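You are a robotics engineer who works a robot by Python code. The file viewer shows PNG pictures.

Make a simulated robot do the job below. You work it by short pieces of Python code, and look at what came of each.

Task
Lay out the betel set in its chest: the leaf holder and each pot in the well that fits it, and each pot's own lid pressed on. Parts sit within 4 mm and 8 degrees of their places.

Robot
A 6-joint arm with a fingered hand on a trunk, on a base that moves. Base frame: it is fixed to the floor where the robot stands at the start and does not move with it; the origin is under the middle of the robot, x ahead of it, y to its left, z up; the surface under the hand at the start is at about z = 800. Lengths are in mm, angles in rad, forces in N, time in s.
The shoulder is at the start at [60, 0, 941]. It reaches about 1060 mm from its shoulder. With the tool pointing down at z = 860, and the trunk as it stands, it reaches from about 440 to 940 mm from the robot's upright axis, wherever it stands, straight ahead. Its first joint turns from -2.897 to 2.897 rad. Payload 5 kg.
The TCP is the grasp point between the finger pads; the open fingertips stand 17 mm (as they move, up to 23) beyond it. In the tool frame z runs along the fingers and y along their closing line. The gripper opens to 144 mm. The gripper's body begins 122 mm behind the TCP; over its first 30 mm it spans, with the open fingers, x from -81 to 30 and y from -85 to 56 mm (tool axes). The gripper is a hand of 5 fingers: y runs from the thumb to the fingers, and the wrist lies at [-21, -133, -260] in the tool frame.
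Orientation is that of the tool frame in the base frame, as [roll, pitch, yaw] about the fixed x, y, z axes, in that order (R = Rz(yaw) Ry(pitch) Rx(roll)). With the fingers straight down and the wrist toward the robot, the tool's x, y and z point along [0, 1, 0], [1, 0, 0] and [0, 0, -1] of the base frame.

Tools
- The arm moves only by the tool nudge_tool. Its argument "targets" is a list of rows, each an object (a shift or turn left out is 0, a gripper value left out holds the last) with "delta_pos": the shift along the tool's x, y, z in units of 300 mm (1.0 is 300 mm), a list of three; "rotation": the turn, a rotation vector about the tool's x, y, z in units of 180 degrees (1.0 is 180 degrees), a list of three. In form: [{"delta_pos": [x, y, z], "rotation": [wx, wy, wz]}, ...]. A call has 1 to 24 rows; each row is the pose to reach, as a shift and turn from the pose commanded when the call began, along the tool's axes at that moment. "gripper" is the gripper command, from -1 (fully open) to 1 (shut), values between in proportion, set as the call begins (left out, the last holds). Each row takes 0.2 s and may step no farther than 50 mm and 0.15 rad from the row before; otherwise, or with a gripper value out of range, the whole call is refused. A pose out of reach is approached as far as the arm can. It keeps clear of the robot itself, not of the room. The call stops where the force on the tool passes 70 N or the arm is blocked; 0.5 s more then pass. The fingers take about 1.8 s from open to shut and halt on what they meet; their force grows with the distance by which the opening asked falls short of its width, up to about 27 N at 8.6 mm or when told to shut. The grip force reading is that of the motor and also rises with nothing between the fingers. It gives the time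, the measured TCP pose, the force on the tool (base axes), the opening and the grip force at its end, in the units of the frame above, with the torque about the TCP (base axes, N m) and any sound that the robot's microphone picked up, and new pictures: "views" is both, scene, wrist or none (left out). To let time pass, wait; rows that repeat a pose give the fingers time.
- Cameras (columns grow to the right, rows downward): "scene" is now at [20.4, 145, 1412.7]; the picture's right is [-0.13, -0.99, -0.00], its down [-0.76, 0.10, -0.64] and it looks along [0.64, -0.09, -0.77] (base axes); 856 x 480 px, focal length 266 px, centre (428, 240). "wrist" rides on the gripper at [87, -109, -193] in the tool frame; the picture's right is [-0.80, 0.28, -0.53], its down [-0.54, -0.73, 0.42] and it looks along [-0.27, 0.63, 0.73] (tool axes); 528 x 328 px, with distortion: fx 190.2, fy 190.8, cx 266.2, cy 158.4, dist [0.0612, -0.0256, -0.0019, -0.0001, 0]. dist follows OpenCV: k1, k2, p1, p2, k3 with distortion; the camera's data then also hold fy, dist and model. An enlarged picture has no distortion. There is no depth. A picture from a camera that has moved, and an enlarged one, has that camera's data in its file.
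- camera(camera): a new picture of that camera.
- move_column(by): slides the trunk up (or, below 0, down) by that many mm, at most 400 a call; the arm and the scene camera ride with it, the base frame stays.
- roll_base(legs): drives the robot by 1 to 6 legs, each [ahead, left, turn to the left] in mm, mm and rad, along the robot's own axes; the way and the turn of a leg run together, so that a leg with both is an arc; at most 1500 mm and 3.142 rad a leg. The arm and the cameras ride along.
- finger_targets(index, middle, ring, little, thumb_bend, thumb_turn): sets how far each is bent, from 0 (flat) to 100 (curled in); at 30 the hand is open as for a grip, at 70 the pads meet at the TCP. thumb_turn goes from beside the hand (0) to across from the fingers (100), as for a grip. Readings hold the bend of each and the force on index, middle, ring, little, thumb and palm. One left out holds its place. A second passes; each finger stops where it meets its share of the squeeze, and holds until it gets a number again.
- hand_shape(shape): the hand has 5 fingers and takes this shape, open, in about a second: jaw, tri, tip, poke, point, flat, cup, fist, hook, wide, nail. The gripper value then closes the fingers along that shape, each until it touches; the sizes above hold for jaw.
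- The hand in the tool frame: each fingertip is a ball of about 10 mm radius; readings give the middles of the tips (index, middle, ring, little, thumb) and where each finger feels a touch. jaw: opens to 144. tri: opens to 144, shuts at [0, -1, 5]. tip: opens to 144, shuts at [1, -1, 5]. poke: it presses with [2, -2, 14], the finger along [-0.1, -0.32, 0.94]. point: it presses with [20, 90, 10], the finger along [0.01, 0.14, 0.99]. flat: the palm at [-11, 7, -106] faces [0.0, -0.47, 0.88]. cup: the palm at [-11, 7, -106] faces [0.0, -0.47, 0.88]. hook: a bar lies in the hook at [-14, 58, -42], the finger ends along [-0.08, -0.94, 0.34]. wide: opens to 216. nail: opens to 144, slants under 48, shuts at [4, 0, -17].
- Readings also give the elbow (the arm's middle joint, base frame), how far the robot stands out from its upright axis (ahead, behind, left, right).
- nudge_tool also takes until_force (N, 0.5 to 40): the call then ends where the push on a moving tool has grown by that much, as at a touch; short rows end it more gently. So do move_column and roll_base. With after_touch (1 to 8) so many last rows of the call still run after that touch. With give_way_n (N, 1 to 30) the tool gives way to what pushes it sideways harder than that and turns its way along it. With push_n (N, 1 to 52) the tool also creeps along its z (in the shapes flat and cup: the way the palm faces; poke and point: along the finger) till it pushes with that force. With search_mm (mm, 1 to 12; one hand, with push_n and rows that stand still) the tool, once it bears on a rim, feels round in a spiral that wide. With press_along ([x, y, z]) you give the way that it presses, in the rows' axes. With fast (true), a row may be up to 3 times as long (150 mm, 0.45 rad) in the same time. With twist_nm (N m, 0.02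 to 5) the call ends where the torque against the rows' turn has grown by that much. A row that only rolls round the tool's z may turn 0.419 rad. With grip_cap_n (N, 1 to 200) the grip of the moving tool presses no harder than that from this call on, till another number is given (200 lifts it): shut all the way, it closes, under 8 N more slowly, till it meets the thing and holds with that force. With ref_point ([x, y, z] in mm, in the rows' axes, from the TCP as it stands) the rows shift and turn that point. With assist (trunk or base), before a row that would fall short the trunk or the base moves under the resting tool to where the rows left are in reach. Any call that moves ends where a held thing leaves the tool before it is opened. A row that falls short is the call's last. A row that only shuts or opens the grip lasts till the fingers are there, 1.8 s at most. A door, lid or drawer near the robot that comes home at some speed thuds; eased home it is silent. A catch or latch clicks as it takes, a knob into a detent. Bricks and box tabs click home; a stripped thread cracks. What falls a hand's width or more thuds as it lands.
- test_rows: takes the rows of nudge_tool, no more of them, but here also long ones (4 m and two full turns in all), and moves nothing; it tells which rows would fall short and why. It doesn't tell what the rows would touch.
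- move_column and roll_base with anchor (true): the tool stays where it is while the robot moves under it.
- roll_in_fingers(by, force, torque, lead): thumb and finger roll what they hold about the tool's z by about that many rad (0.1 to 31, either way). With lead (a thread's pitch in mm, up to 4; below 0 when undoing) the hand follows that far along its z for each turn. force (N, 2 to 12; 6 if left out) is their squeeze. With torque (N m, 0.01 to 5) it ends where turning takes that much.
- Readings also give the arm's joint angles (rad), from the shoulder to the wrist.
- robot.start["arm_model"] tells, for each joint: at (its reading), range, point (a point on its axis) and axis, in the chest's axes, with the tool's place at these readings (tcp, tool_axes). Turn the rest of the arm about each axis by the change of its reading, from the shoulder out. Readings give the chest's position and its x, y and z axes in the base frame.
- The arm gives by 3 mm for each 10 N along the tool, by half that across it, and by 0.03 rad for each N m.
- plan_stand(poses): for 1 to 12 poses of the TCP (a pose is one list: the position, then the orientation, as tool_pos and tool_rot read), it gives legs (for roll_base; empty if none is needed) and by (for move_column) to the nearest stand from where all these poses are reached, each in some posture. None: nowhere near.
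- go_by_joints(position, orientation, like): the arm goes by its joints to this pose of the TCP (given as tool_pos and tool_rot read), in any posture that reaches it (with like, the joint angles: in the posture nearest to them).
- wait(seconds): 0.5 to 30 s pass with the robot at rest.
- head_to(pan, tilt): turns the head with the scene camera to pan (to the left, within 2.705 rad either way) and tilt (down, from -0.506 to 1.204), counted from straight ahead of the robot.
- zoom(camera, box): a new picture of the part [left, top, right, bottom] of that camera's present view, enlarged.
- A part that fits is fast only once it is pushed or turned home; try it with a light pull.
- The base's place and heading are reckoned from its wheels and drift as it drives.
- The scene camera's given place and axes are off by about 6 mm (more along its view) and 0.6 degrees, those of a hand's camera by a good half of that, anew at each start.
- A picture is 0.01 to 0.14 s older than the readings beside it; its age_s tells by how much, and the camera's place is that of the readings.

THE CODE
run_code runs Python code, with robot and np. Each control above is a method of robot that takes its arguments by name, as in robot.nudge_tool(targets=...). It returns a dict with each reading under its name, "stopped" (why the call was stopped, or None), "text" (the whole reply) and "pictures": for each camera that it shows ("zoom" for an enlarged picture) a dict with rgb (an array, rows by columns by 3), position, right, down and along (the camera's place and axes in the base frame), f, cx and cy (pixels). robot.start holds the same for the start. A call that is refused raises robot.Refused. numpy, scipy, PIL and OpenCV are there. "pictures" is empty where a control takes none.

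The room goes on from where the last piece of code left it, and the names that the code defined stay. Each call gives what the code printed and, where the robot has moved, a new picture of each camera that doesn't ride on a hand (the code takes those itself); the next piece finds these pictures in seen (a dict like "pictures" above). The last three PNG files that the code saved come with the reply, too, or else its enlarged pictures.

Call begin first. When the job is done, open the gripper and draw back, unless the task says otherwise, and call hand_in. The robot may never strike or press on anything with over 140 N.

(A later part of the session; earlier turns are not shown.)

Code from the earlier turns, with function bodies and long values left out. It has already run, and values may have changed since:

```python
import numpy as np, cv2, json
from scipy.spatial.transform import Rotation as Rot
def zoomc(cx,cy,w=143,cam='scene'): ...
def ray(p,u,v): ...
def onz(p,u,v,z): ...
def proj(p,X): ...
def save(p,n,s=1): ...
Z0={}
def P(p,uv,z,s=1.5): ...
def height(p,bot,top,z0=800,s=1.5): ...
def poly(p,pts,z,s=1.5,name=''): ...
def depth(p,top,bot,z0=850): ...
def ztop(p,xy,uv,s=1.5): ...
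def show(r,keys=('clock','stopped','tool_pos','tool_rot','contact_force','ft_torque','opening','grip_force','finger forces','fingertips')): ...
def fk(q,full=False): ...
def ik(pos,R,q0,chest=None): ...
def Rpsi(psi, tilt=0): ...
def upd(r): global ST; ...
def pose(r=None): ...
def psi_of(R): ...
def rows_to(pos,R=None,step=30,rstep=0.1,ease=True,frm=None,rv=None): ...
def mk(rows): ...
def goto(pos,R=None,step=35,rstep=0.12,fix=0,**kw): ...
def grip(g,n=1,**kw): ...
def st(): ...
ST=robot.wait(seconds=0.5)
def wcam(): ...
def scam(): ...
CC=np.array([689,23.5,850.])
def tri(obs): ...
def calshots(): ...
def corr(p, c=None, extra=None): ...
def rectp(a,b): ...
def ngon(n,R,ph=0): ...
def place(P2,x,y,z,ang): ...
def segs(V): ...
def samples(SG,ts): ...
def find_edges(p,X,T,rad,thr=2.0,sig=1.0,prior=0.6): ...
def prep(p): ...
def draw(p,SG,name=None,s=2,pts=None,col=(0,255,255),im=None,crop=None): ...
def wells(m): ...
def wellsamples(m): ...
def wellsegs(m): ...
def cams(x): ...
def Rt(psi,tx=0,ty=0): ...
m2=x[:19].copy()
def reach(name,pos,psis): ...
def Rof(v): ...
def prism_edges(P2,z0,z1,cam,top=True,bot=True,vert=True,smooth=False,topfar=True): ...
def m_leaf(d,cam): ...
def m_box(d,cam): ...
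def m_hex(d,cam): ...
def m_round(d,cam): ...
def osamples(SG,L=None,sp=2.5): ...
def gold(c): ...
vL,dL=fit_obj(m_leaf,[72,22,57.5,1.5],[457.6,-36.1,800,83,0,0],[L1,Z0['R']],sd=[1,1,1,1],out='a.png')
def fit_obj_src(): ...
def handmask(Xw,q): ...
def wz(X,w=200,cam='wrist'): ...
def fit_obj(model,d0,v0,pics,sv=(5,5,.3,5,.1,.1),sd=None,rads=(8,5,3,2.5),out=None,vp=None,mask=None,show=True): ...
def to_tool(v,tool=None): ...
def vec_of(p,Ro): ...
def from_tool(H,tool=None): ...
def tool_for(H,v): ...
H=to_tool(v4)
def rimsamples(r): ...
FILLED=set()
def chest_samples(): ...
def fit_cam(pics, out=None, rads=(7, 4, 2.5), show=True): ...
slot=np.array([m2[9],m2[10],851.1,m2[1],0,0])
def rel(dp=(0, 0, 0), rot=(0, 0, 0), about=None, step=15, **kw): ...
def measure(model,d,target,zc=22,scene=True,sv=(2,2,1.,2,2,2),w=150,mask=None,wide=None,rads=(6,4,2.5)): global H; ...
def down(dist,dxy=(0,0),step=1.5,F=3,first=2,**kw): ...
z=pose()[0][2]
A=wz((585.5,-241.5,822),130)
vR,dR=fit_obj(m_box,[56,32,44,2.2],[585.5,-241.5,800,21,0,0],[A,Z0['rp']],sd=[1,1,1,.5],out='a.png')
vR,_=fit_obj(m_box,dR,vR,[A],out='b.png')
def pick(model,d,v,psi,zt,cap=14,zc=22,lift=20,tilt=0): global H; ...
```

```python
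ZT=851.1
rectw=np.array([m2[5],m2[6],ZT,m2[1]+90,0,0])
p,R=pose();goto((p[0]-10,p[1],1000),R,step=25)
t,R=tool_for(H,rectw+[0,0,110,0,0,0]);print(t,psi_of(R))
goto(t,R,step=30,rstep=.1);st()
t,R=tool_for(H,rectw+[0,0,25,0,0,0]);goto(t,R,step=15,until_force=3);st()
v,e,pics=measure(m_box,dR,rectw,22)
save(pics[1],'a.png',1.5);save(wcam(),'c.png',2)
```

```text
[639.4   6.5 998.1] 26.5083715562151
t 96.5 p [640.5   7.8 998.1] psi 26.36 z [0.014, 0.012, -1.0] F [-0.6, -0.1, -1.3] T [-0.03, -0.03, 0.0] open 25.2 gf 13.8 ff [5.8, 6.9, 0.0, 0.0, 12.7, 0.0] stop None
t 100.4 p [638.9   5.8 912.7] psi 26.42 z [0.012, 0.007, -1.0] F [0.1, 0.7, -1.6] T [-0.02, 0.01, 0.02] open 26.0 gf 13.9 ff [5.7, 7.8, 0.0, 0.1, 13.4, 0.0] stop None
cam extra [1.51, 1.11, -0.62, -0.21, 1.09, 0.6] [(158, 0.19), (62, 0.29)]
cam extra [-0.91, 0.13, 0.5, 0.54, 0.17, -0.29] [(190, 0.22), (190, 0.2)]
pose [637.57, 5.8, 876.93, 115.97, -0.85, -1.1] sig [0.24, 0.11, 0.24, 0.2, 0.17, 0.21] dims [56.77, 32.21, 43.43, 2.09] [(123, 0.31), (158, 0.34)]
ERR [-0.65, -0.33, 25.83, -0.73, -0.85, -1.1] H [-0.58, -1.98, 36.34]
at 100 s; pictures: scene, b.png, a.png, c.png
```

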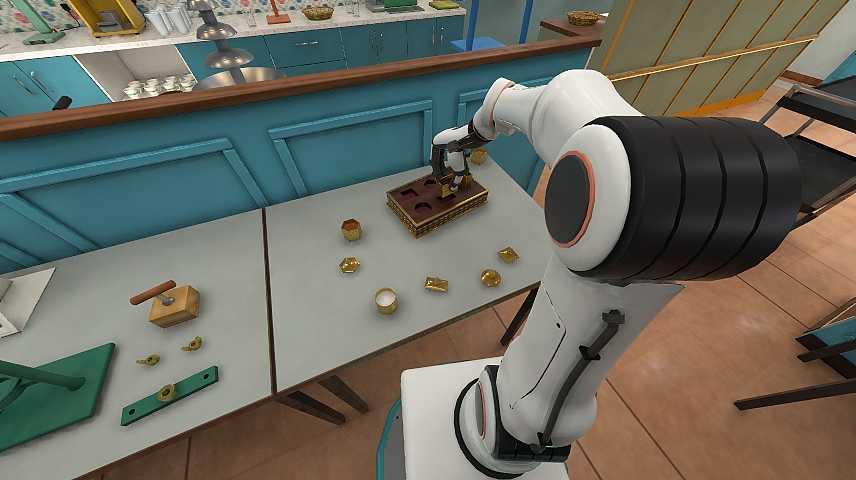

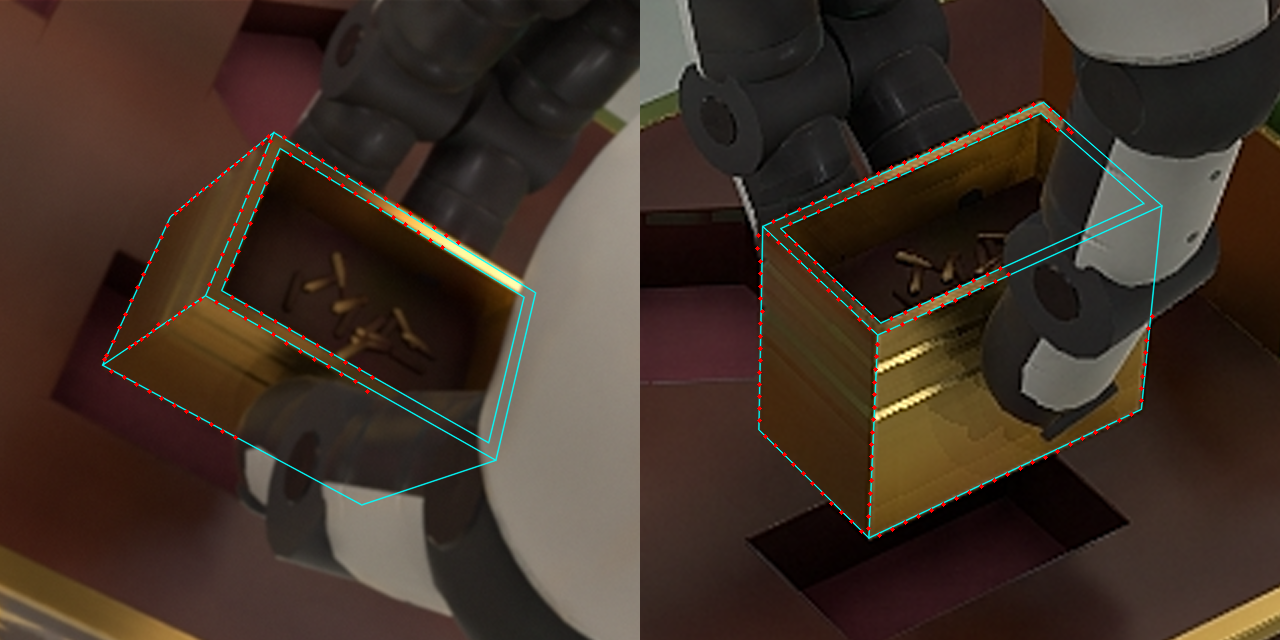

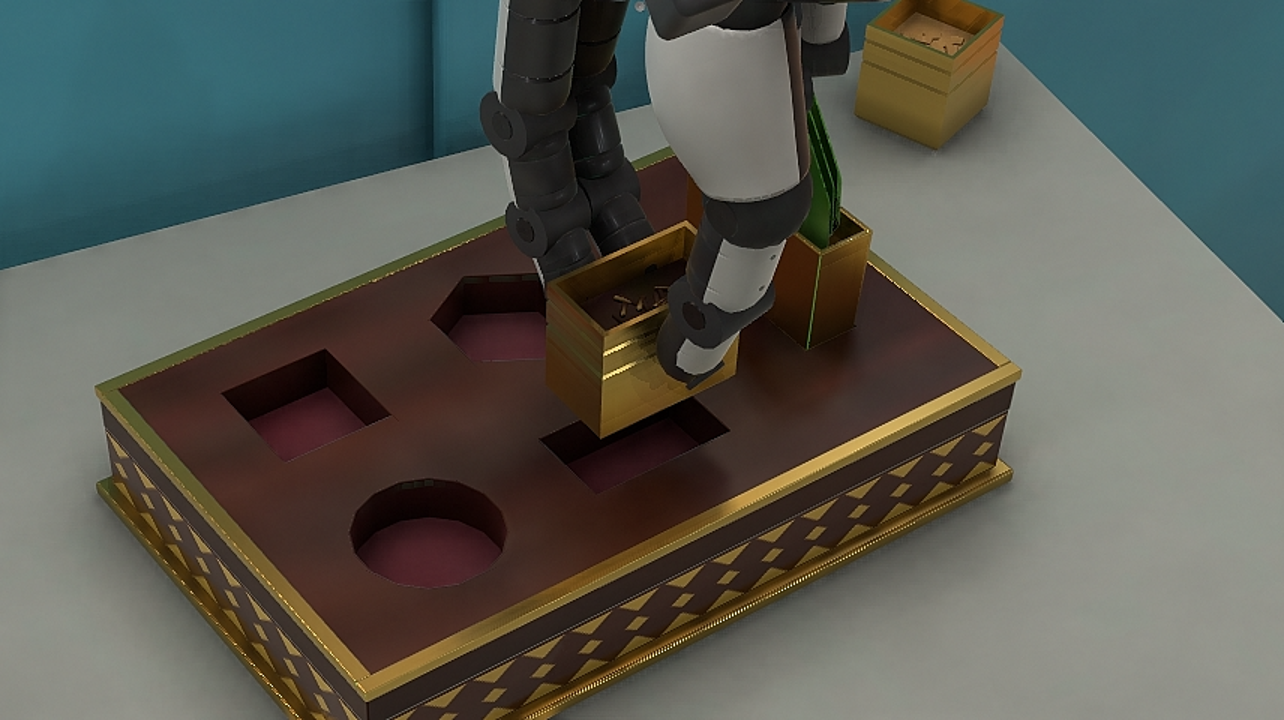

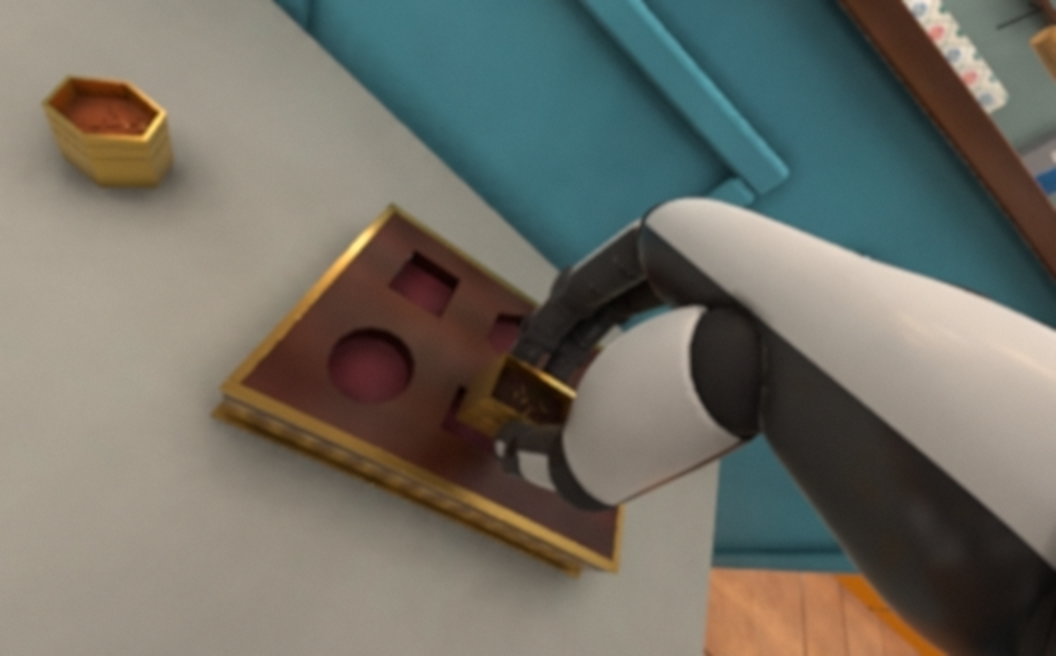

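```python
q=corr(pics[1],extra=pics[1]['extra']);t,R=pose()
for uv in [(848,55),(835,75)]:
    o,d=ray(q,uv[0]/1.5,uv[1]/1.5);o=R.T@(o-t);d=R.T@d
    print([ (o+d*(y-o[1])/d[1]).round().tolist() for y in (-10,10,30)])
print('slot in tool',R.T@(np.r_[slot[:2],942]-t))
def align(model,d,target,h,zc=22,**kw):
    global v,e,pics
    r=rel((-e[0],-e[1],h-e[2]),(-e[4],-e[5],-e[3]),about=v[:3],step=6,until_force=2.5);st()
    v,e,pics=measure(model,d,target,zc,**kw)
align(m_box,dR,rectw,4)
save(pics[1],'a.png',1.5)
```

```text
[[-65.0, -10.0, -71.0], [-85.0, 10.0, -53.0], [-105.0, 30.0, -35.0]]
[[-61.0, -10.0, -66.0], [-80.0, 10.0, -47.0], [-100.0, 30.0, -29.0]]
slot in tool [-89.6  39.5 -28.9]
t 102.0 p [640.4   6.9 892. ] psi 27.46 z [-0.011, 0.015, -1.0] F [0.0, 0.2, -1.2] T [0.04, -0.01, 0.01] open 25.3 gf 13.8 ff [6.7, 6.6, 0.0, 0.0, 13.4, 0.0] stop None
cam extra [0.71, 1.54, -1.09, -0.84, 0.59, -0.74] [(152, 0.2), (46, 0.21)]
cam extra [-0.81, -0.37, 0.23, 0.38, 0.17, -0.12] [(180, 0.26), (177, 0.24)]
pose [638.48, 5.72, 854.64, 116.86, 0.16, -1.04] sig [0.3, 0.13, 0.29, 0.22, 0.2, 0.35] dims [56.77, 32.21, 43.43, 2.09] [(98, 0.27), (124, 0.23)]
ERR [0.26, -0.42, 3.54, 0.17, 0.16, -1.04] H [-1.78, -1.65, 36.59]
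at 102 s; pictures: scene, b.png, a.png
```

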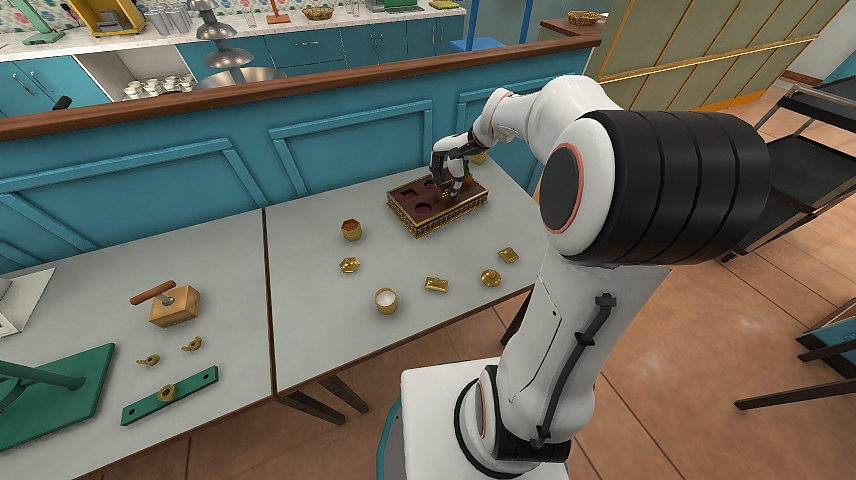

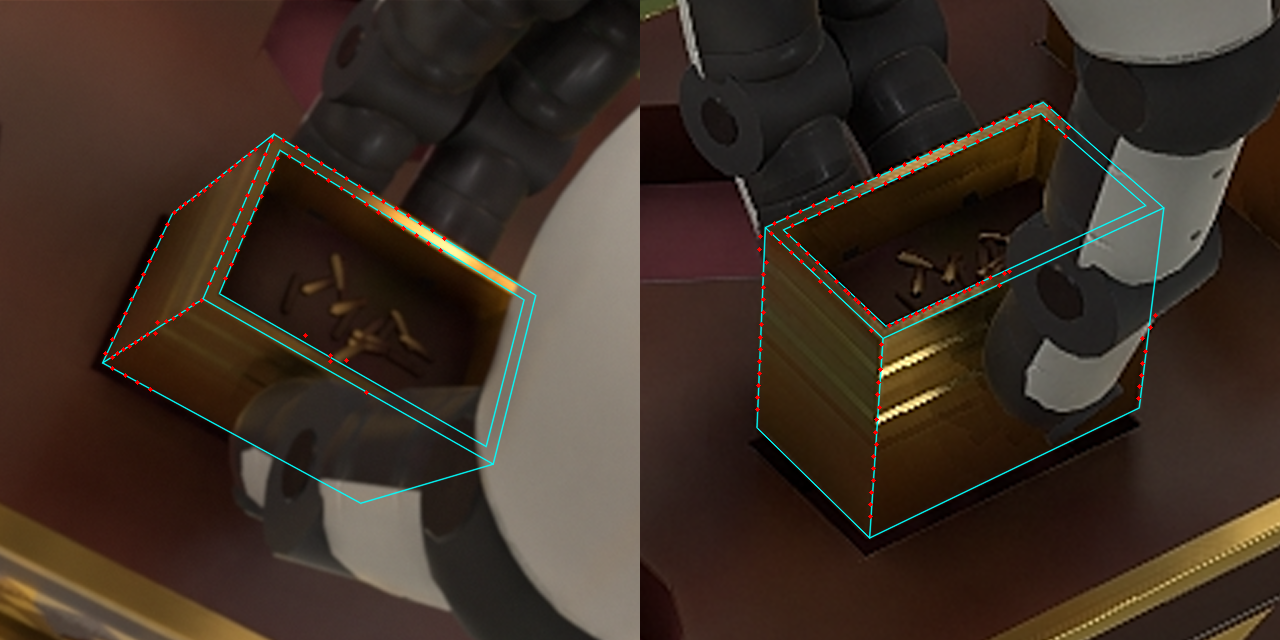

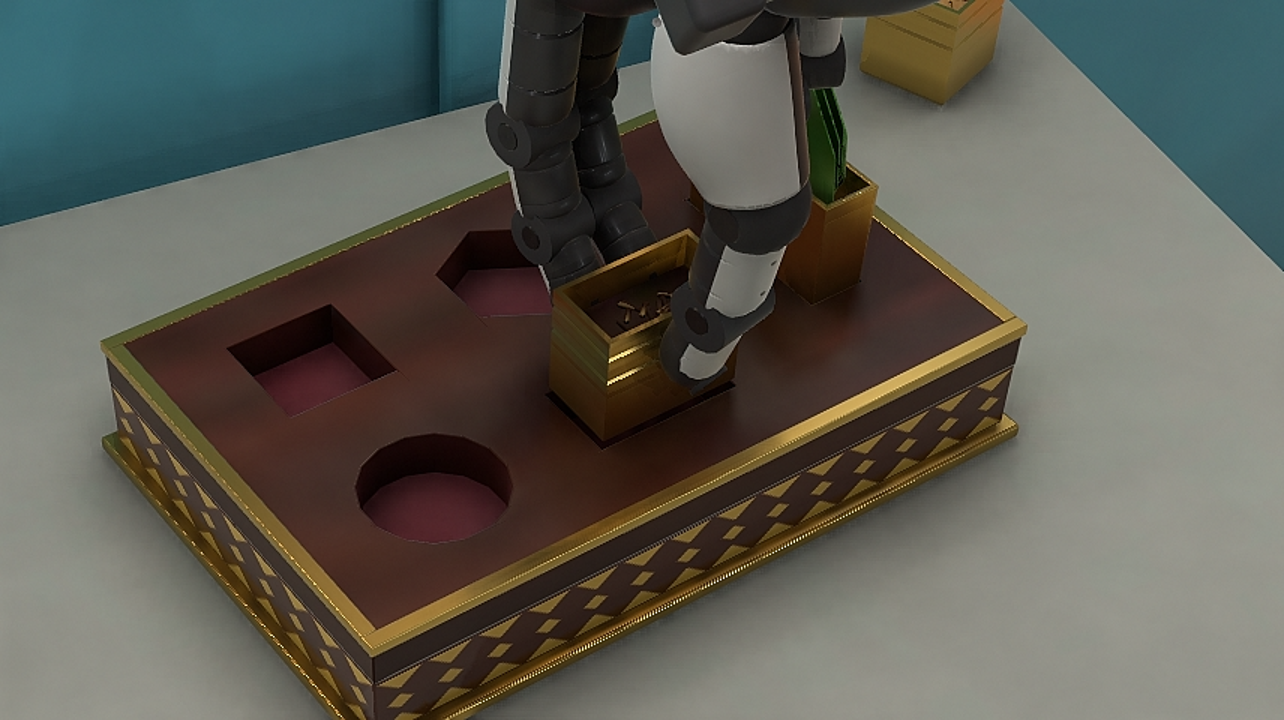

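```python
def gold(c): return (c[...,0]>1.35*c[...,2])&(c[...,0]>c[...,1]*0.98)&(c[...,1]>1.25*c[...,2])&(c[...,0]>22)
down(25,(-e[0]*.8,-e[1]*.8));st();print(from_tool(H)-rectw)
```

```text
t 105.7 p [639.9   6.5 872.9] psi 27.46 z [-0.01, 0.013, -1.0] F [0.7, 0.3, 0.5] T [0.03, 0.02, -0.03] open 25.2 gf 13.9 ff [6.7, 7.8, 0.1, 0.1, 13.8, 0.1] stop stopped in row 16: the force on the tool changed by as much as was asked; the commanded pose now lies on the row's line, as far along as the tool got
[  0.7  -1.5 -14.8   0.2   0.   -1.2]
at 106 s; pictures: scene
```

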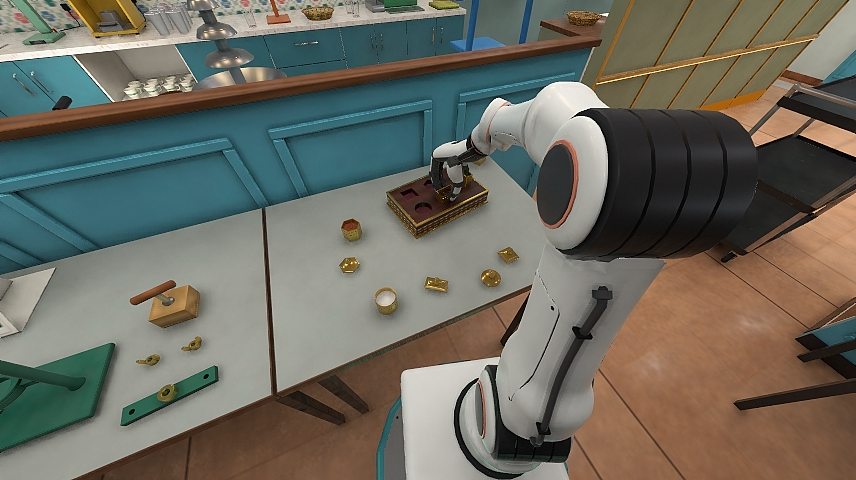

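```python
def check(model,d,target,mask=None,out='b.png',dz=-17.2,zc=10,scene=True):
    A=wz(target[:3]+[0,0,zc],150);B=wz(CC,330);fit_cam([B,A]);pics=[A]
    if scene:
        C=wz(target[:3]+[0,0,zc],143,'scene');D=wz(CC,143,'scene');fit_cam([D,C]);pics.append(C)
    v,_=fit_obj(model,d,target+[0,0,dz,0,0,0],pics,sv=(2,2,2,2,2,2),out=out,rads=(6,4,2.5),mask=mask or (lambda X,Xw,q:Xw[:,2]>853));print('seat',v-target)
    return v,pics
down(4,step=.7,F=4);st()
if pose()[0][2]>870:
    grip(0.25,n=2);st()
    rel((0,0,60),step=20);st()
    FILLED.add('rect')
    SEAT={}
    SEAT['rect'],pics=check(m_box,dR,rectw)
```

```text
t 107.2 p [639.8   6.8 872.7] psi 27.46 z [-0.01, 0.013, -1.0] F [0.8, -0.4, 0.6] T [-0.04, 0.04, 0.02] open 25.3 gf 14.1 ff [6.5, 7.7, 0.1, 0.1, 14.0, 0.0] stop stopped in row 5: the force on the tool changed by as much as was asked; the commanded pose now lies on the row's line, as far along as the tool got
t 109.0 p [639.8   6.9 872.6] psi 27.46 z [-0.01, 0.013, -1.0] F [0.4, 0.4, -0.2] T [-0.02, 0.0, 0.05] open 52.3 gf 0.0 ff [0.0, 0.1, 0.0, 0.0, 0.0, 0.0] stop None
t 110.5 p [639.8   7.2 932.3] psi 27.46 z [-0.008, 0.014, -1.0] F [0.1, 0.1, -0.7] T [-0.05, 0.0, -0.03] open 52.4 gf 0.1 ff [0.0, 0.1, 0.0, 0.1, 0.1, 0.0] stop None
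cam extra [1.77, -0.89, 1.15, 0.94, 1.43, 1.44] [(148, 0.21), (61, 0.21)]
cam extra [-1.09, 0.17, 0.37, 0.39, 0.17, -0.07] [(178, 0.21), (178, 0.21)]
pose [638.34, 6.46, 835.38, 118.42, 0.44, 0.23] sig [0.32, 0.24, 0.23, 0.23, 0.3, 0.33] dims [56.77, 32.21, 43.43, 2.09] [(116, 0.3), (148, 0.17)]
seat [  0.1   0.3 -15.7   1.7   0.4   0.2]
at 110 s; pictures: scene, b.png
```

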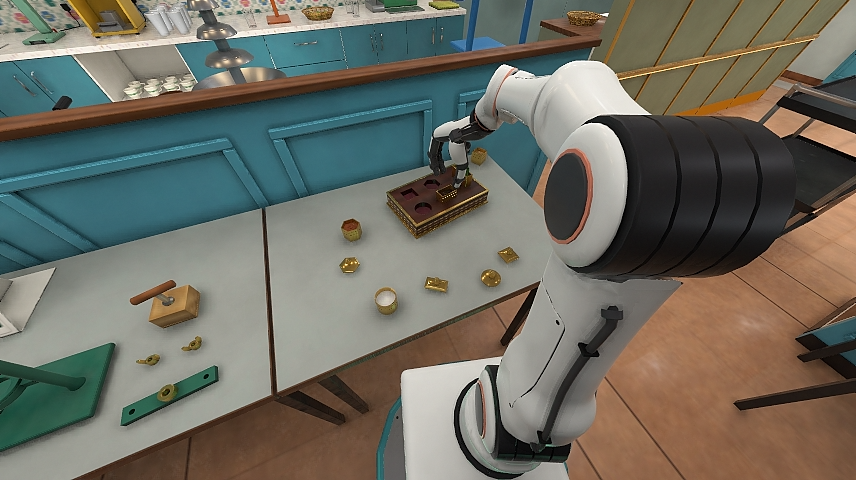

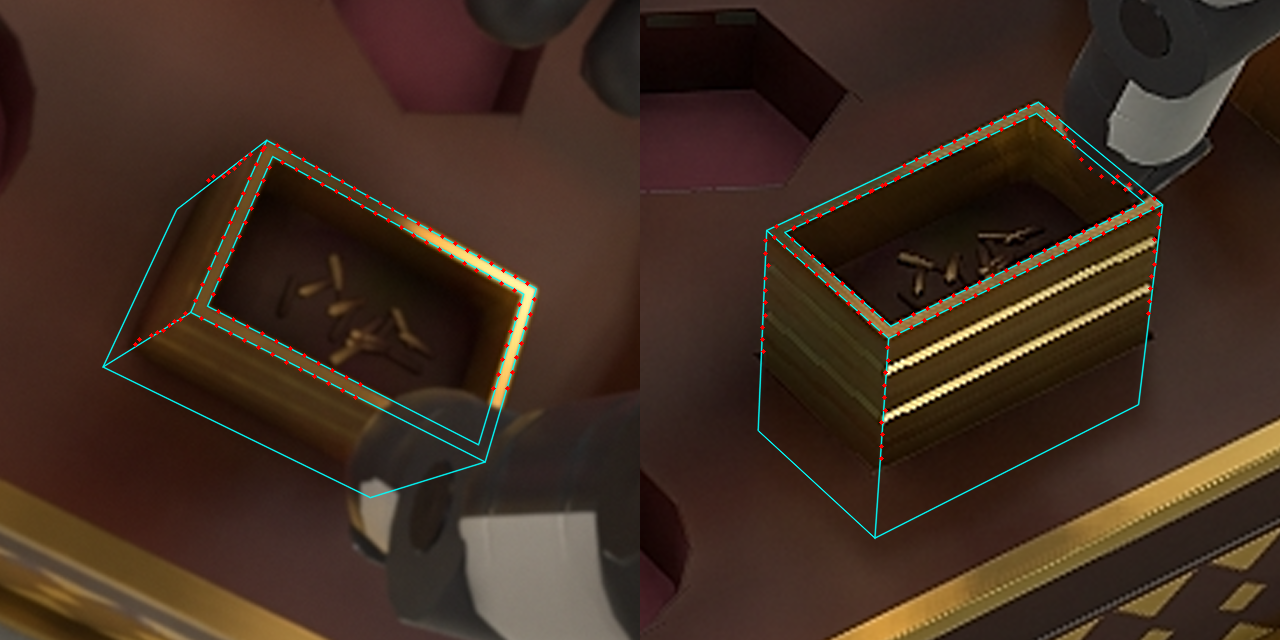

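```python
p,R=pose();goto((p[0],p[1],975),R)
goto((564.4,299.5,960),Rpsi(77),gripper=-0.03)
goto((564.4,299.5,885),Rpsi(77),step=25,fix=1);st();print(ST['joint angles'])
A=wz((564.4,299.5,822),130)
vH,dH=fit_obj(m_hex,[27.3,44,2.2],[564.4,299.5,800,47,0,0],[A,Z0['hexpot']],sv=(5,5,1,5,.1,.1),sd=[1,1,.5],out='a.png')
vH,_=fit_obj(m_hex,dH,vH,[A],out='b.png')
```

```text
SHORT [638.9   4.5 973.8] [639.8   7.2 975. ] clock: 111.4
tool_pos: [638.9, 4.5, 973.8]
tool_rot: [-3.139, -0.016, 2.05]
contact_force: [-0.7, 0.0, -0.5]
ft_torque: [-0.02, 0.02, 0.0]
opening: 52.4
grip_force: 0.0
shape: tri
bend: [55.0, 55.0, 95.0, 96.0, 56.0, 100.0]
finger forces: [0.0, 0.0, 0.0, 0.0, 0.0, 0.0]
fingertips: [[11.9, 36.7, 6.3]
SHORT [567.2 301.4 962. ] [564.4 299.5 960. ] clock: 115.3
tool_pos: [567.2, 301.4, 962.0]
tool_rot: [3.138, -0.003, 2.906]
contact_force: [0.7, 0.1, 0.3]
ft_torque: [0.0, 0.01, 0.01]
opening: 72.5
grip_force: 0.1
shape: tri
bend: [50.0, 49.0, 95.0, 96.0, 52.0, 100.0]
finger forces: [0.0, 0.0, 0.1, 0.0, 0.0, 0.0]
fingertips: [[11.8, 47.0, 5.6],
t 117.3 p [564.4 299.1 886.4] psi 77.13 z [0.003, 0.001, -1.0] F [-0.3, -1.1, 0.7] T [-0.01, 0.03, 0.02] open 72.5 gf 0.1 ff [0.1, 0.0, 0.1, 0.0, 0.0, 0.1] stop None
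[-0.319, 0.257, 0.0, 1.721, 0.412, 1.079, -1.686]
pose [568.17, 300.84, 796.42, 46.46, 0.02, 0.01] sig [0.22, 0.11, 0.36, 0.26, 0.09, 0.1] dims [27.55, 43.98, 2.01] [(88, 0.75), (193, 0.41)]
pose [566.08, 298.23, 796.96, 46.69, 0.02, 0.01] sig [0.15, 0.13, 0.27, 0.28, 0.09, 0.09] dims [27.55, 43.98, 2.01] [(145, 0.49)]
at 117 s; pictures: scene, a.png, b.png
```

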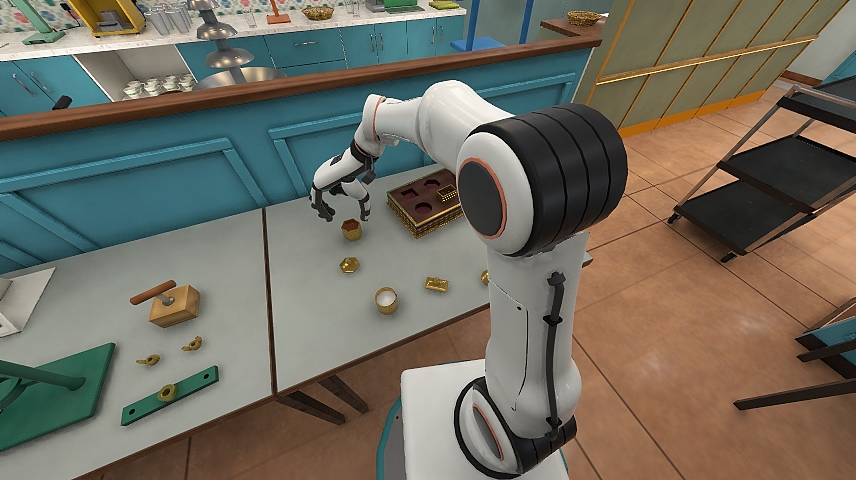

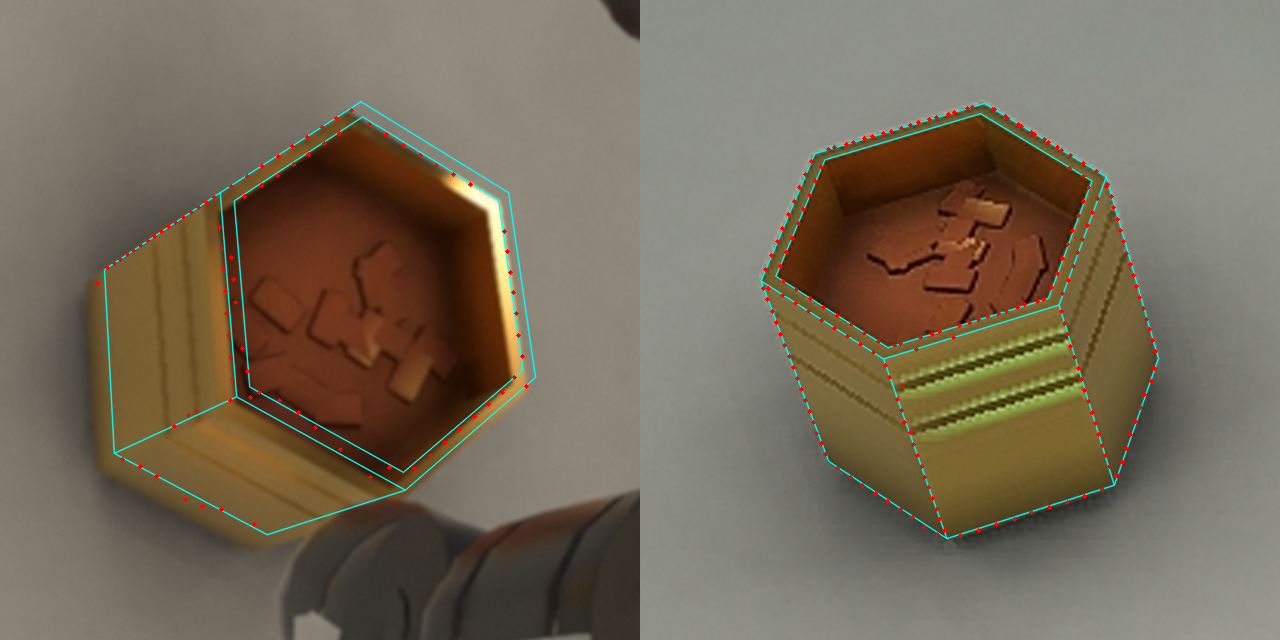

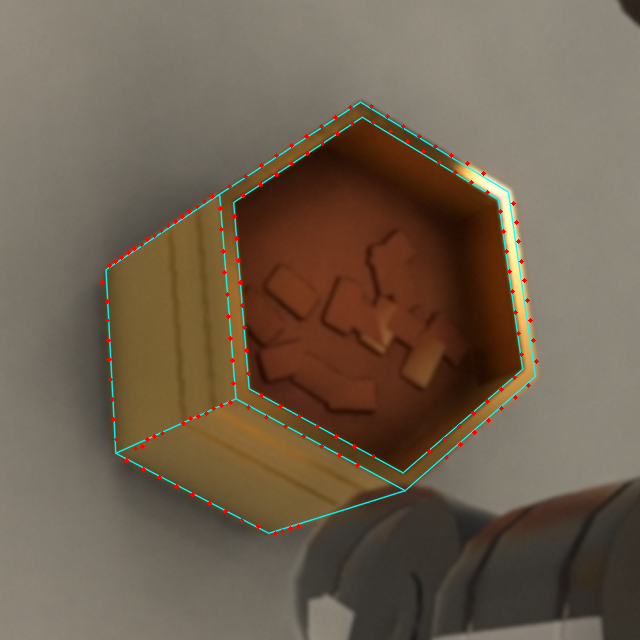

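```python
vH,dH=fit_obj(m_hex,[27.4,43.8,2.05],[564.6,297,800.5,46.7,0,0],[A],sv=(3,3,.5,2,.1,.1),sd=[.3,.3,.1])
def pick(model,d,v,psi,zt,cap=14,zc=22,lift=20,tilt=0,xoff=0,close=True,w=140,zs=800.5):
    global H,v1
    R=Rpsi(psi,tilt);tips=np.array(ST['fingertips']);ym=(tips[0,1]+tips[4,1])/2
    t=np.r_[v[:2],zt]-np.r_[(R[:,1]*ym+R[:,0]*xoff)[:2],0]
    r=goto(t+[0,0,10],R,step=15,until_force=4)
    if r['stopped']: st();return False
    v1=np.array(v);v1[2]=zs
    for k in range(3):
        A=wz(v1[:3]+[0,0,zc],w);v1,_=fit_obj(model,d,v1,[A],sv=(3,3,.2,2,.1,.1),vp=np.r_[v1[:2],zs,v1[3],0,0])
        p,Rn=pose();t=np.r_[v1[:2],zt]-np.r_[(Rn[:,1]*ym+Rn[:,0]*xoff)[:2],0];dp=t-p;print('offset',dp)
        if k and np.linalg.norm(dp[:2])<0.9 and abs(dp[2])<1: break
        if k==2: break
        r=rel(dp*[.85,.85,1] if k else dp,np.degrees(Rot.from_matrix(R@Rn.T).as_rotvec())*.8,step=6,until_force=4)
        if r['stopped']: st();return False
    st()
    if not close: return True
    grip(1,grip_cap_n=4);grip(1,n=3);st();grip(1,n=3,grip_cap_n=cap);st();print(ST['fingertips'])
    H=to_tool(v1)
    rel((0,0,lift),step=8);st()
    A=wz(from_tool(H)[:3]+[0,0,zc],w);v2,_=fit_obj(model,d,from_tool(H),[A],sv=(2,2,.3,3,3,3),out='a.png');H=to_tool(v2);print('H',H[0])
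    return True
pick(m_hex,dH,vH,vH[3]+30,838.5)
```

```text
pose [564.66, 297.11, 800.5, 46.63, 0.01, -0.0] sig [0.25, 0.19, 0.48, 0.25, 0.09, 0.09] dims [27.44, 43.74, 2.1] [(143, 0.16)]
pose [565.06, 297.26, 800.38, 46.55, 0.0, 0.01] sig [0.13, 0.11, 0.19, 0.28, 0.09, 0.09] dims [27.44, 43.74, 2.1] [(123, 0.27)]
offset [-0.2  0.7 -9.2]
pose [566.29, 297.63, 800.57, 46.52, -0.02, 0.02] sig [0.13, 0.12, 0.18, 0.28, 0.09, 0.09] dims [27.44, 43.74, 2.1] [(113, 0.17)]
offset [1.1 0.1 0.7]
pose [566.2, 296.34, 800.54, 46.69, -0.02, 0.02] sig [0.13, 0.12, 0.18, 0.27, 0.09, 0.09] dims [27.44, 43.74, 2.1] [(119, 0.2)]
offset [-0.5 -0.5 -1.2]
t 120.9 p [566.8 297.2 839.7] psi 76.62 z [0.001, -0.002, -1.0] F [0.5, -0.1, 0.0] T [0.01, 0.05, 0.02] open 72.5 gf 0.1 ff [0.0, 0.1, 0.1, 0.0, 0.0, 0.0] stop None
t 123.3 p [566.8 297.2 839.4] psi 76.62 z [0.001, -0.002, -1.0] F [0.6, -0.6, -0.6] T [0.02, 0.0, 0.01] open 45.3 gf 3.6 ff [1.3, 1.8, 0.0, 0.0, 3.1, 0.0] stop None
t 124.2 p [566.8 297.2 839.4] psi 76.62 z [0.001, -0.001, -1.0] F [0.3, -0.2, -0.1] T [0.01, 0.02, -0.01] open 43.0 gf 13.9 ff [6.2, 6.8, 0.1, 0.0, 12.9, 0.0] stop None
[[11.9, 30.5, 5.5], [-12.8, 30.8, 5.4], [-36.6, -6.3, -92.7], [-52.9, -7.8, -100.4], [0.0, -32.0, 3.3]]
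t 126.2 p [565.  297.2 859.5] psi 76.62 z [0.001, -0.002, -1.0] F [-0.3, 0.1, -1.9] T [0.02, 0.01, 0.01] open 43.0 gf 13.9 ff [6.2, 6.8, 0.0, 0.0, 12.9, 0.1] stop None
pose [563.91, 298.57, 820.74, 46.86, -0.07, 0.52] sig [0.2, 0.22, 0.27, 0.32, 0.24, 0.23] dims [27.44, 43.74, 2.1] [(108, 0.15)]
H [ 1.4  1.1 38.8]
at 126 s; pictures: scene, a.png
```

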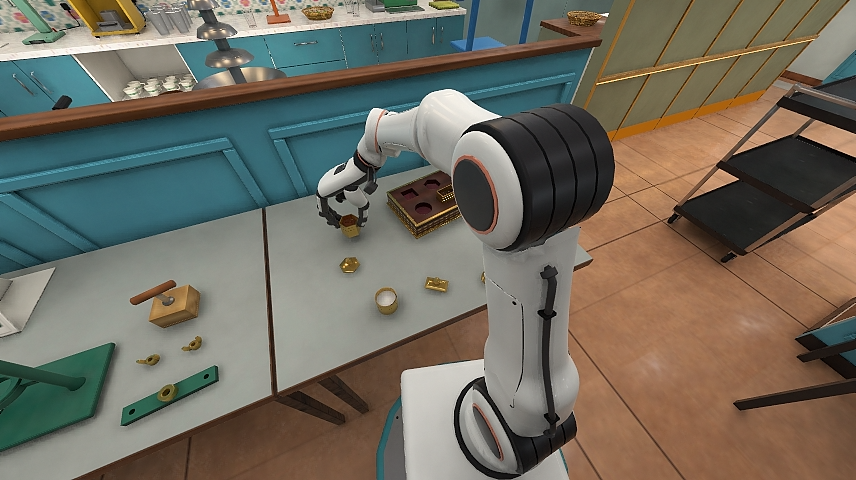

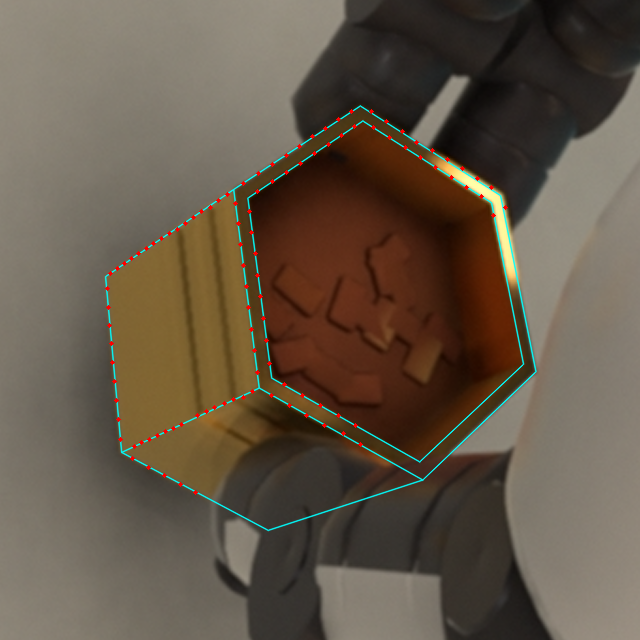

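```python
hexw=np.array([m2[13],m2[14],ZT,m2[1],0,0])
p,R=pose();goto((p[0],p[1],975),R,step=25)
t,R=tool_for(H,hexw+[0,0,85,0,0,0]);print(t,psi_of(R))
goto(t,R,step=30,rstep=.1);st()
t,R=tool_for(H,hexw+[0,0,12,0,0,0]);goto(t,R,step=15,until_force=3);st()
v,e,pics=measure(m_hex,dH,hexw,22,sv=(2,2,.5,2,2,2))
save(pics[1],'a.png',1.5)
```

```text
[708.2  39.8 974.9] 56.44811922473969
t 131.6 p [709.6  39.7 975.5] psi 56.79 z [0.012, -0.005, -1.0] F [-0.5, 0.8, -1.9] T [0.0, 0.01, 0.02] open 42.9 gf 14.1 ff [6.3, 6.3, 0.0, 0.0, 12.9, 0.0] stop None
t 135.1 p [708.1  38.9 900.3] psi 56.16 z [0.011, -0.005, -1.0] F [-0.8, 0.1, -1.4] T [0.02, 0.0, -0.03] open 42.9 gf 13.4 ff [6.2, 6.9, 0.0, 0.0, 13.1, 0.0] stop None
cam extra [0.85, 1.0, -0.43, -0.92, 1.2, 0.41] [(138, 0.23), (49, 0.58)]
cam extra [-0.54, 2.32, -0.31, 0.15, 0.2, 0.01] [(170, 0.33), (161, 0.33)]
pose [705.88, 40.82, 863.89, 26.48, -0.31, -0.22] sig [0.18, 0.14, 0.16, 0.26, 0.21, 0.19] dims [27.44, 43.74, 2.1] [(107, 0.3), (181, 0.33)]
ERR [-2.11, -0.54, 12.79, -0.21, -0.31, -0.22] H [1.88, -0.22, 36.8]
at 135 s; pictures: scene, b.png, a.png
```

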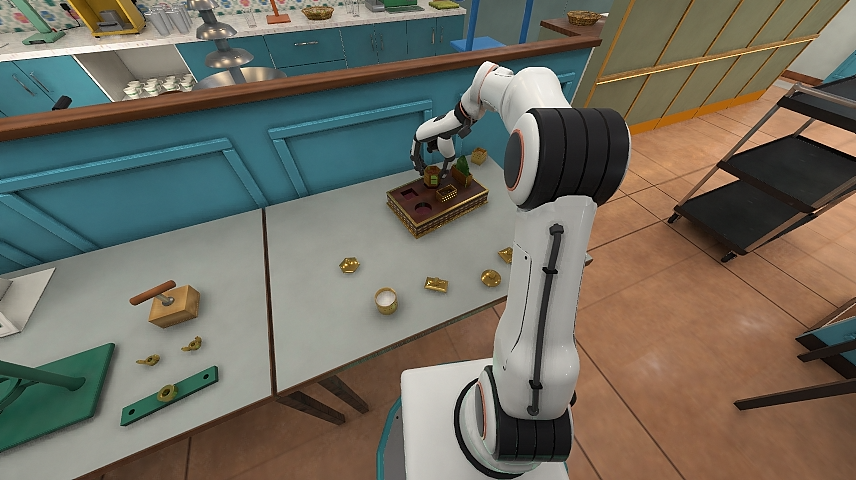

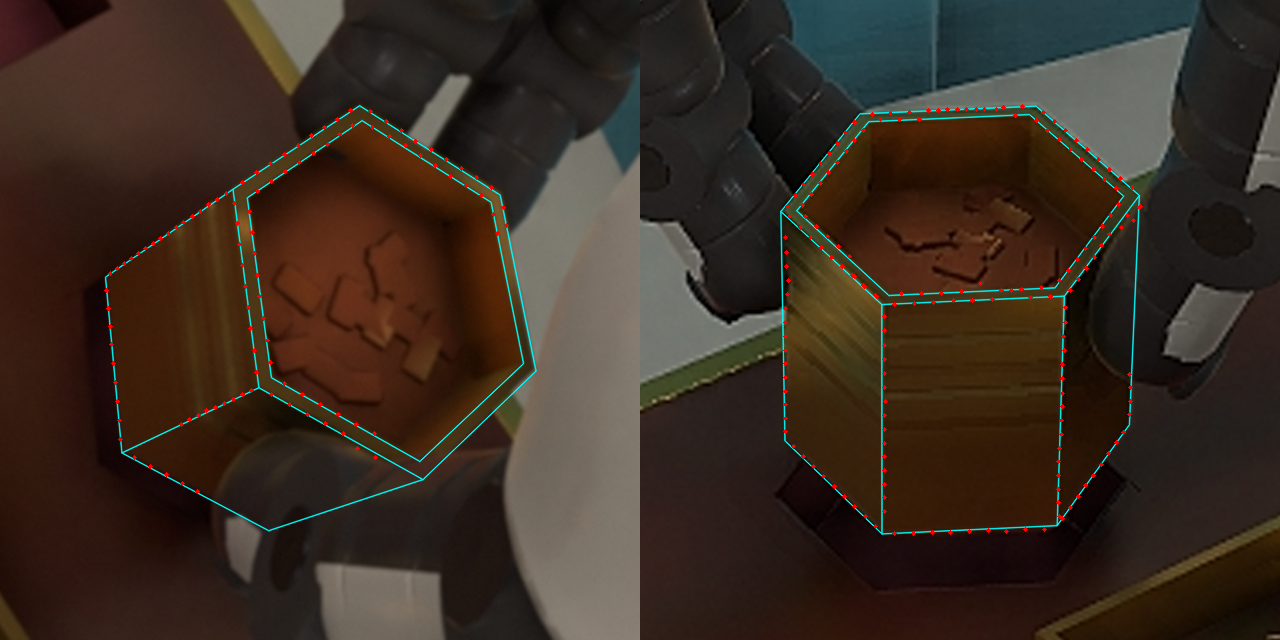

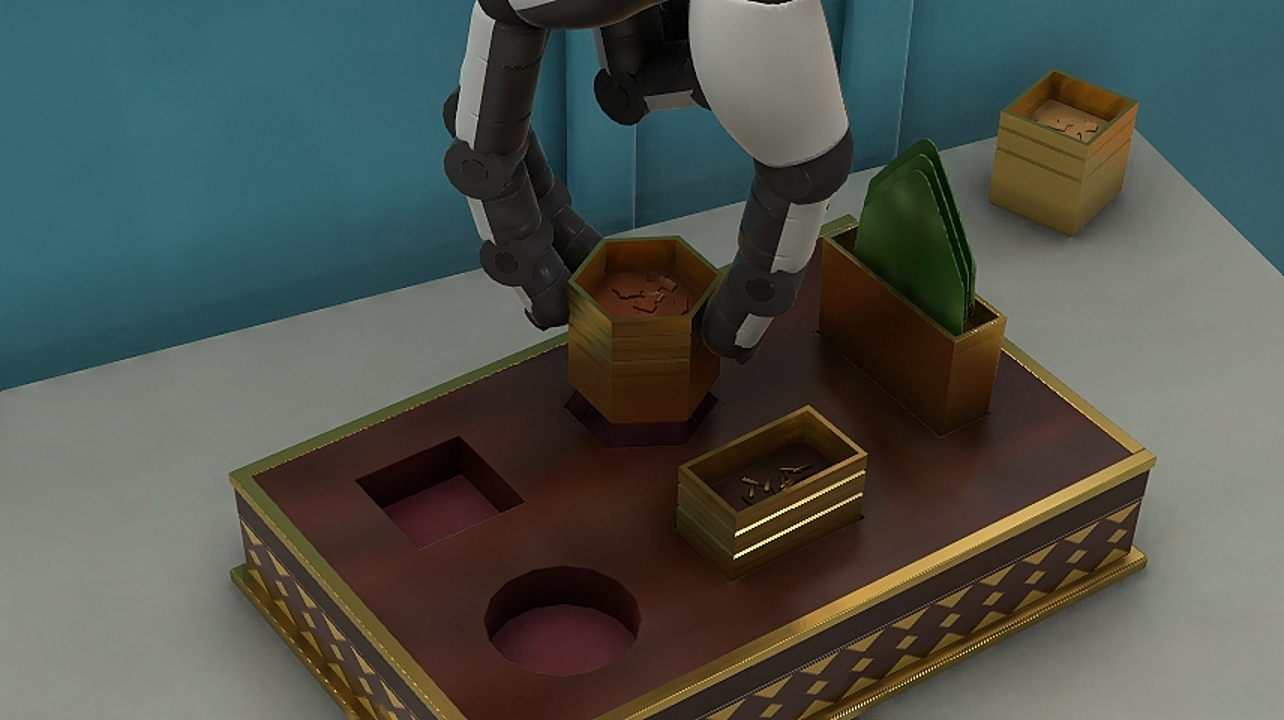

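```python
align(m_hex,dH,hexw,4,sv=(2,2,.7,2,2,2))
if np.hypot(e[0],e[1])>0.9: align(m_hex,dH,hexw,3,sv=(2,2,.7,2,2,2))
if np.hypot(e[0],e[1])<1.0:
    down(25,(-e[0]*.8,-e[1]*.8));st();print(from_tool(H)-hexw)
```

```text
t 136.2 p [709.6  39.4 892.1] psi 56.10 z [-0.001, 0.006, -1.0] F [0.5, 0.1, -2.8] T [-0.04, -0.04, -0.02] open 42.9 gf 14.1 ff [6.3, 6.6, 0.0, 0.0, 13.1, 0.0] stop None
cam extra [1.18, 1.28, -0.21, -0.04, 1.09, 0.33] [(135, 0.35), (39, 0.55)]
cam extra [-0.39, 0.49, 0.63, 0.25, 0.25, -0.04] [(159, 0.24), (157, 0.23)]
pose [707.5, 42.39, 854.06, 26.04, 0.46, 0.18] sig [0.17, 0.14, 0.16, 0.24, 0.19, 0.19] dims [27.44, 43.74, 2.1] [(114, 0.14), (182, 0.21)]
ERR [-0.49, 1.02, 2.96, -0.65, 0.46, 0.18] H [2.55, 0.25, 38.38]
t 136.8 p [710.   38.7 891.9] psi 57.25 z [0.011, -0.007, -1.0] F [0.5, 0.4, -1.4] T [-0.01, -0.01, -0.02] open 42.9 gf 13.8 ff [6.4, 6.5, 0.0, 0.1, 13.1, 0.0] stop None
cam extra [1.28, 0.02, 0.19, -0.7, 1.52, 0.57] [(134, 0.31), (37, 0.44)]
cam extra [-0.67, 1.63, 0.15, 0.11, 0.31, -0.01] [(158, 0.3), (151, 0.28)]
pose [707.43, 40.86, 855.28, 26.92, -0.25, -0.29] sig [0.18, 0.13, 0.16, 0.24, 0.19, 0.19] dims [27.44, 43.74, 2.1] [(115, 0.21), (182, 0.26)]
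ERR [-0.57, -0.5, 4.18, 0.22, -0.25, -0.29] H [2.38, -0.53, 37.16]
t 140.6 p [709.6  40.7 874.1] psi 57.02 z [0.008, -0.006, -1.0] F [0.1, -0.4, -2.4] T [-0.04, 0.01, 0.0] open 43.4 gf 14.1 ff [6.5, 6.9, 0.0, 0.1, 13.1, 0.0] stop stopped in row 16: the force on the tool changed by as much as was asked; the commanded pose now lies on the row's line, as far along as the tool got
[ -0.4  -0.  -14.2  -0.   -0.3  -0.1]
at 141 s; pictures: scene, b.png
```

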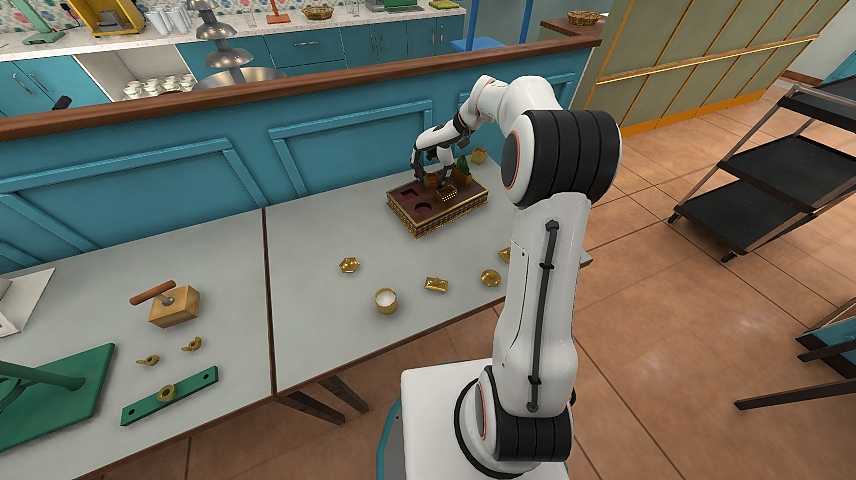

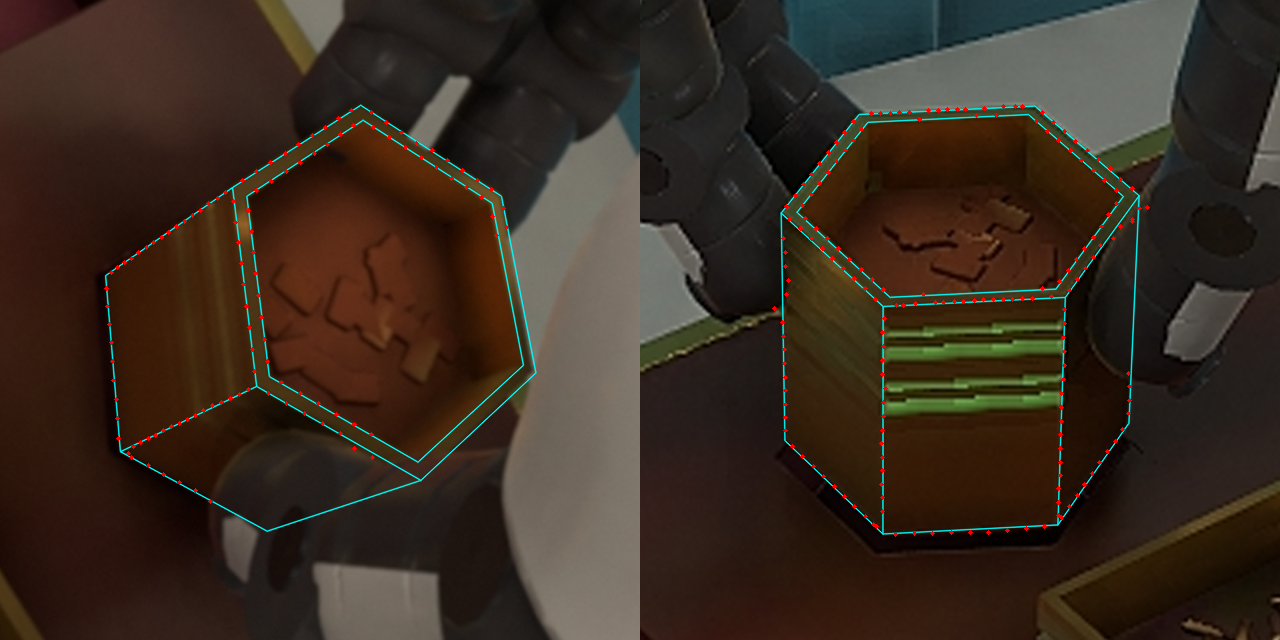

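```python
down(5,step=.6,F=5);st()
if pose()[0][2]>870:
    grip(0.08,n=2);st()
    rel((0,0,60),step=20);st()
    FILLED.add('hex')
    SEAT['hex'],pics=check(m_hex,dH,hexw)
    save(pics[1],'a.png',1.5)
```

```text
t 142.2 p [709.5  40.7 874. ] psi 57.02 z [0.008, -0.007, -1.0] F [1.4, -0.8, 1.3] T [-0.07, 0.03, 0.0] open 42.0 gf 14.0 ff [5.4, 7.4, 0.1, 0.1, 13.0, 0.1] stop stopped in row 5: the force on the tool changed by as much as was asked; the commanded pose now lies on the row's line, as far along as the tool got
t 144.1 p [710.6  38.  872.3] psi 57.02 z [0.008, -0.006, -1.0] F [0.0, -0.2, 0.6] T [0.02, 0.02, 0.01] open 65.9 gf 0.0 ff [0.1, 0.0, 0.0, 0.1, 0.0, 0.1] stop None
t 145.4 p [710.1  40.1 933. ] psi 57.02 z [0.008, -0.006, -1.0] F [0.7, -0.3, 1.2] T [-0.02, -0.01, -0.03] open 66.2 gf 0.0 ff [0.0, 0.0, 0.0, 0.0, 0.0, 0.0] stop None
cam extra [1.31, 0.92, 0.3, 0.26, 1.48, 0.56] [(117, 0.19), (35, 0.39)]
cam extra [-0.72, 0.21, 0.46, 0.19, 0.26, 0.06] [(137, 0.21), (135, 0.18)]
pose [707.71, 41.53, 835.31, 27.96, -0.03, 0.35] sig [0.28, 0.23, 0.19, 0.3, 0.31, 0.3] dims [27.44, 43.74, 2.1] [(118, 0.24), (142, 0.14)]
seat [ -0.3   0.2 -15.8   1.3  -0.    0.3]
at 145 s; pictures: scene, b.png, a.png
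```

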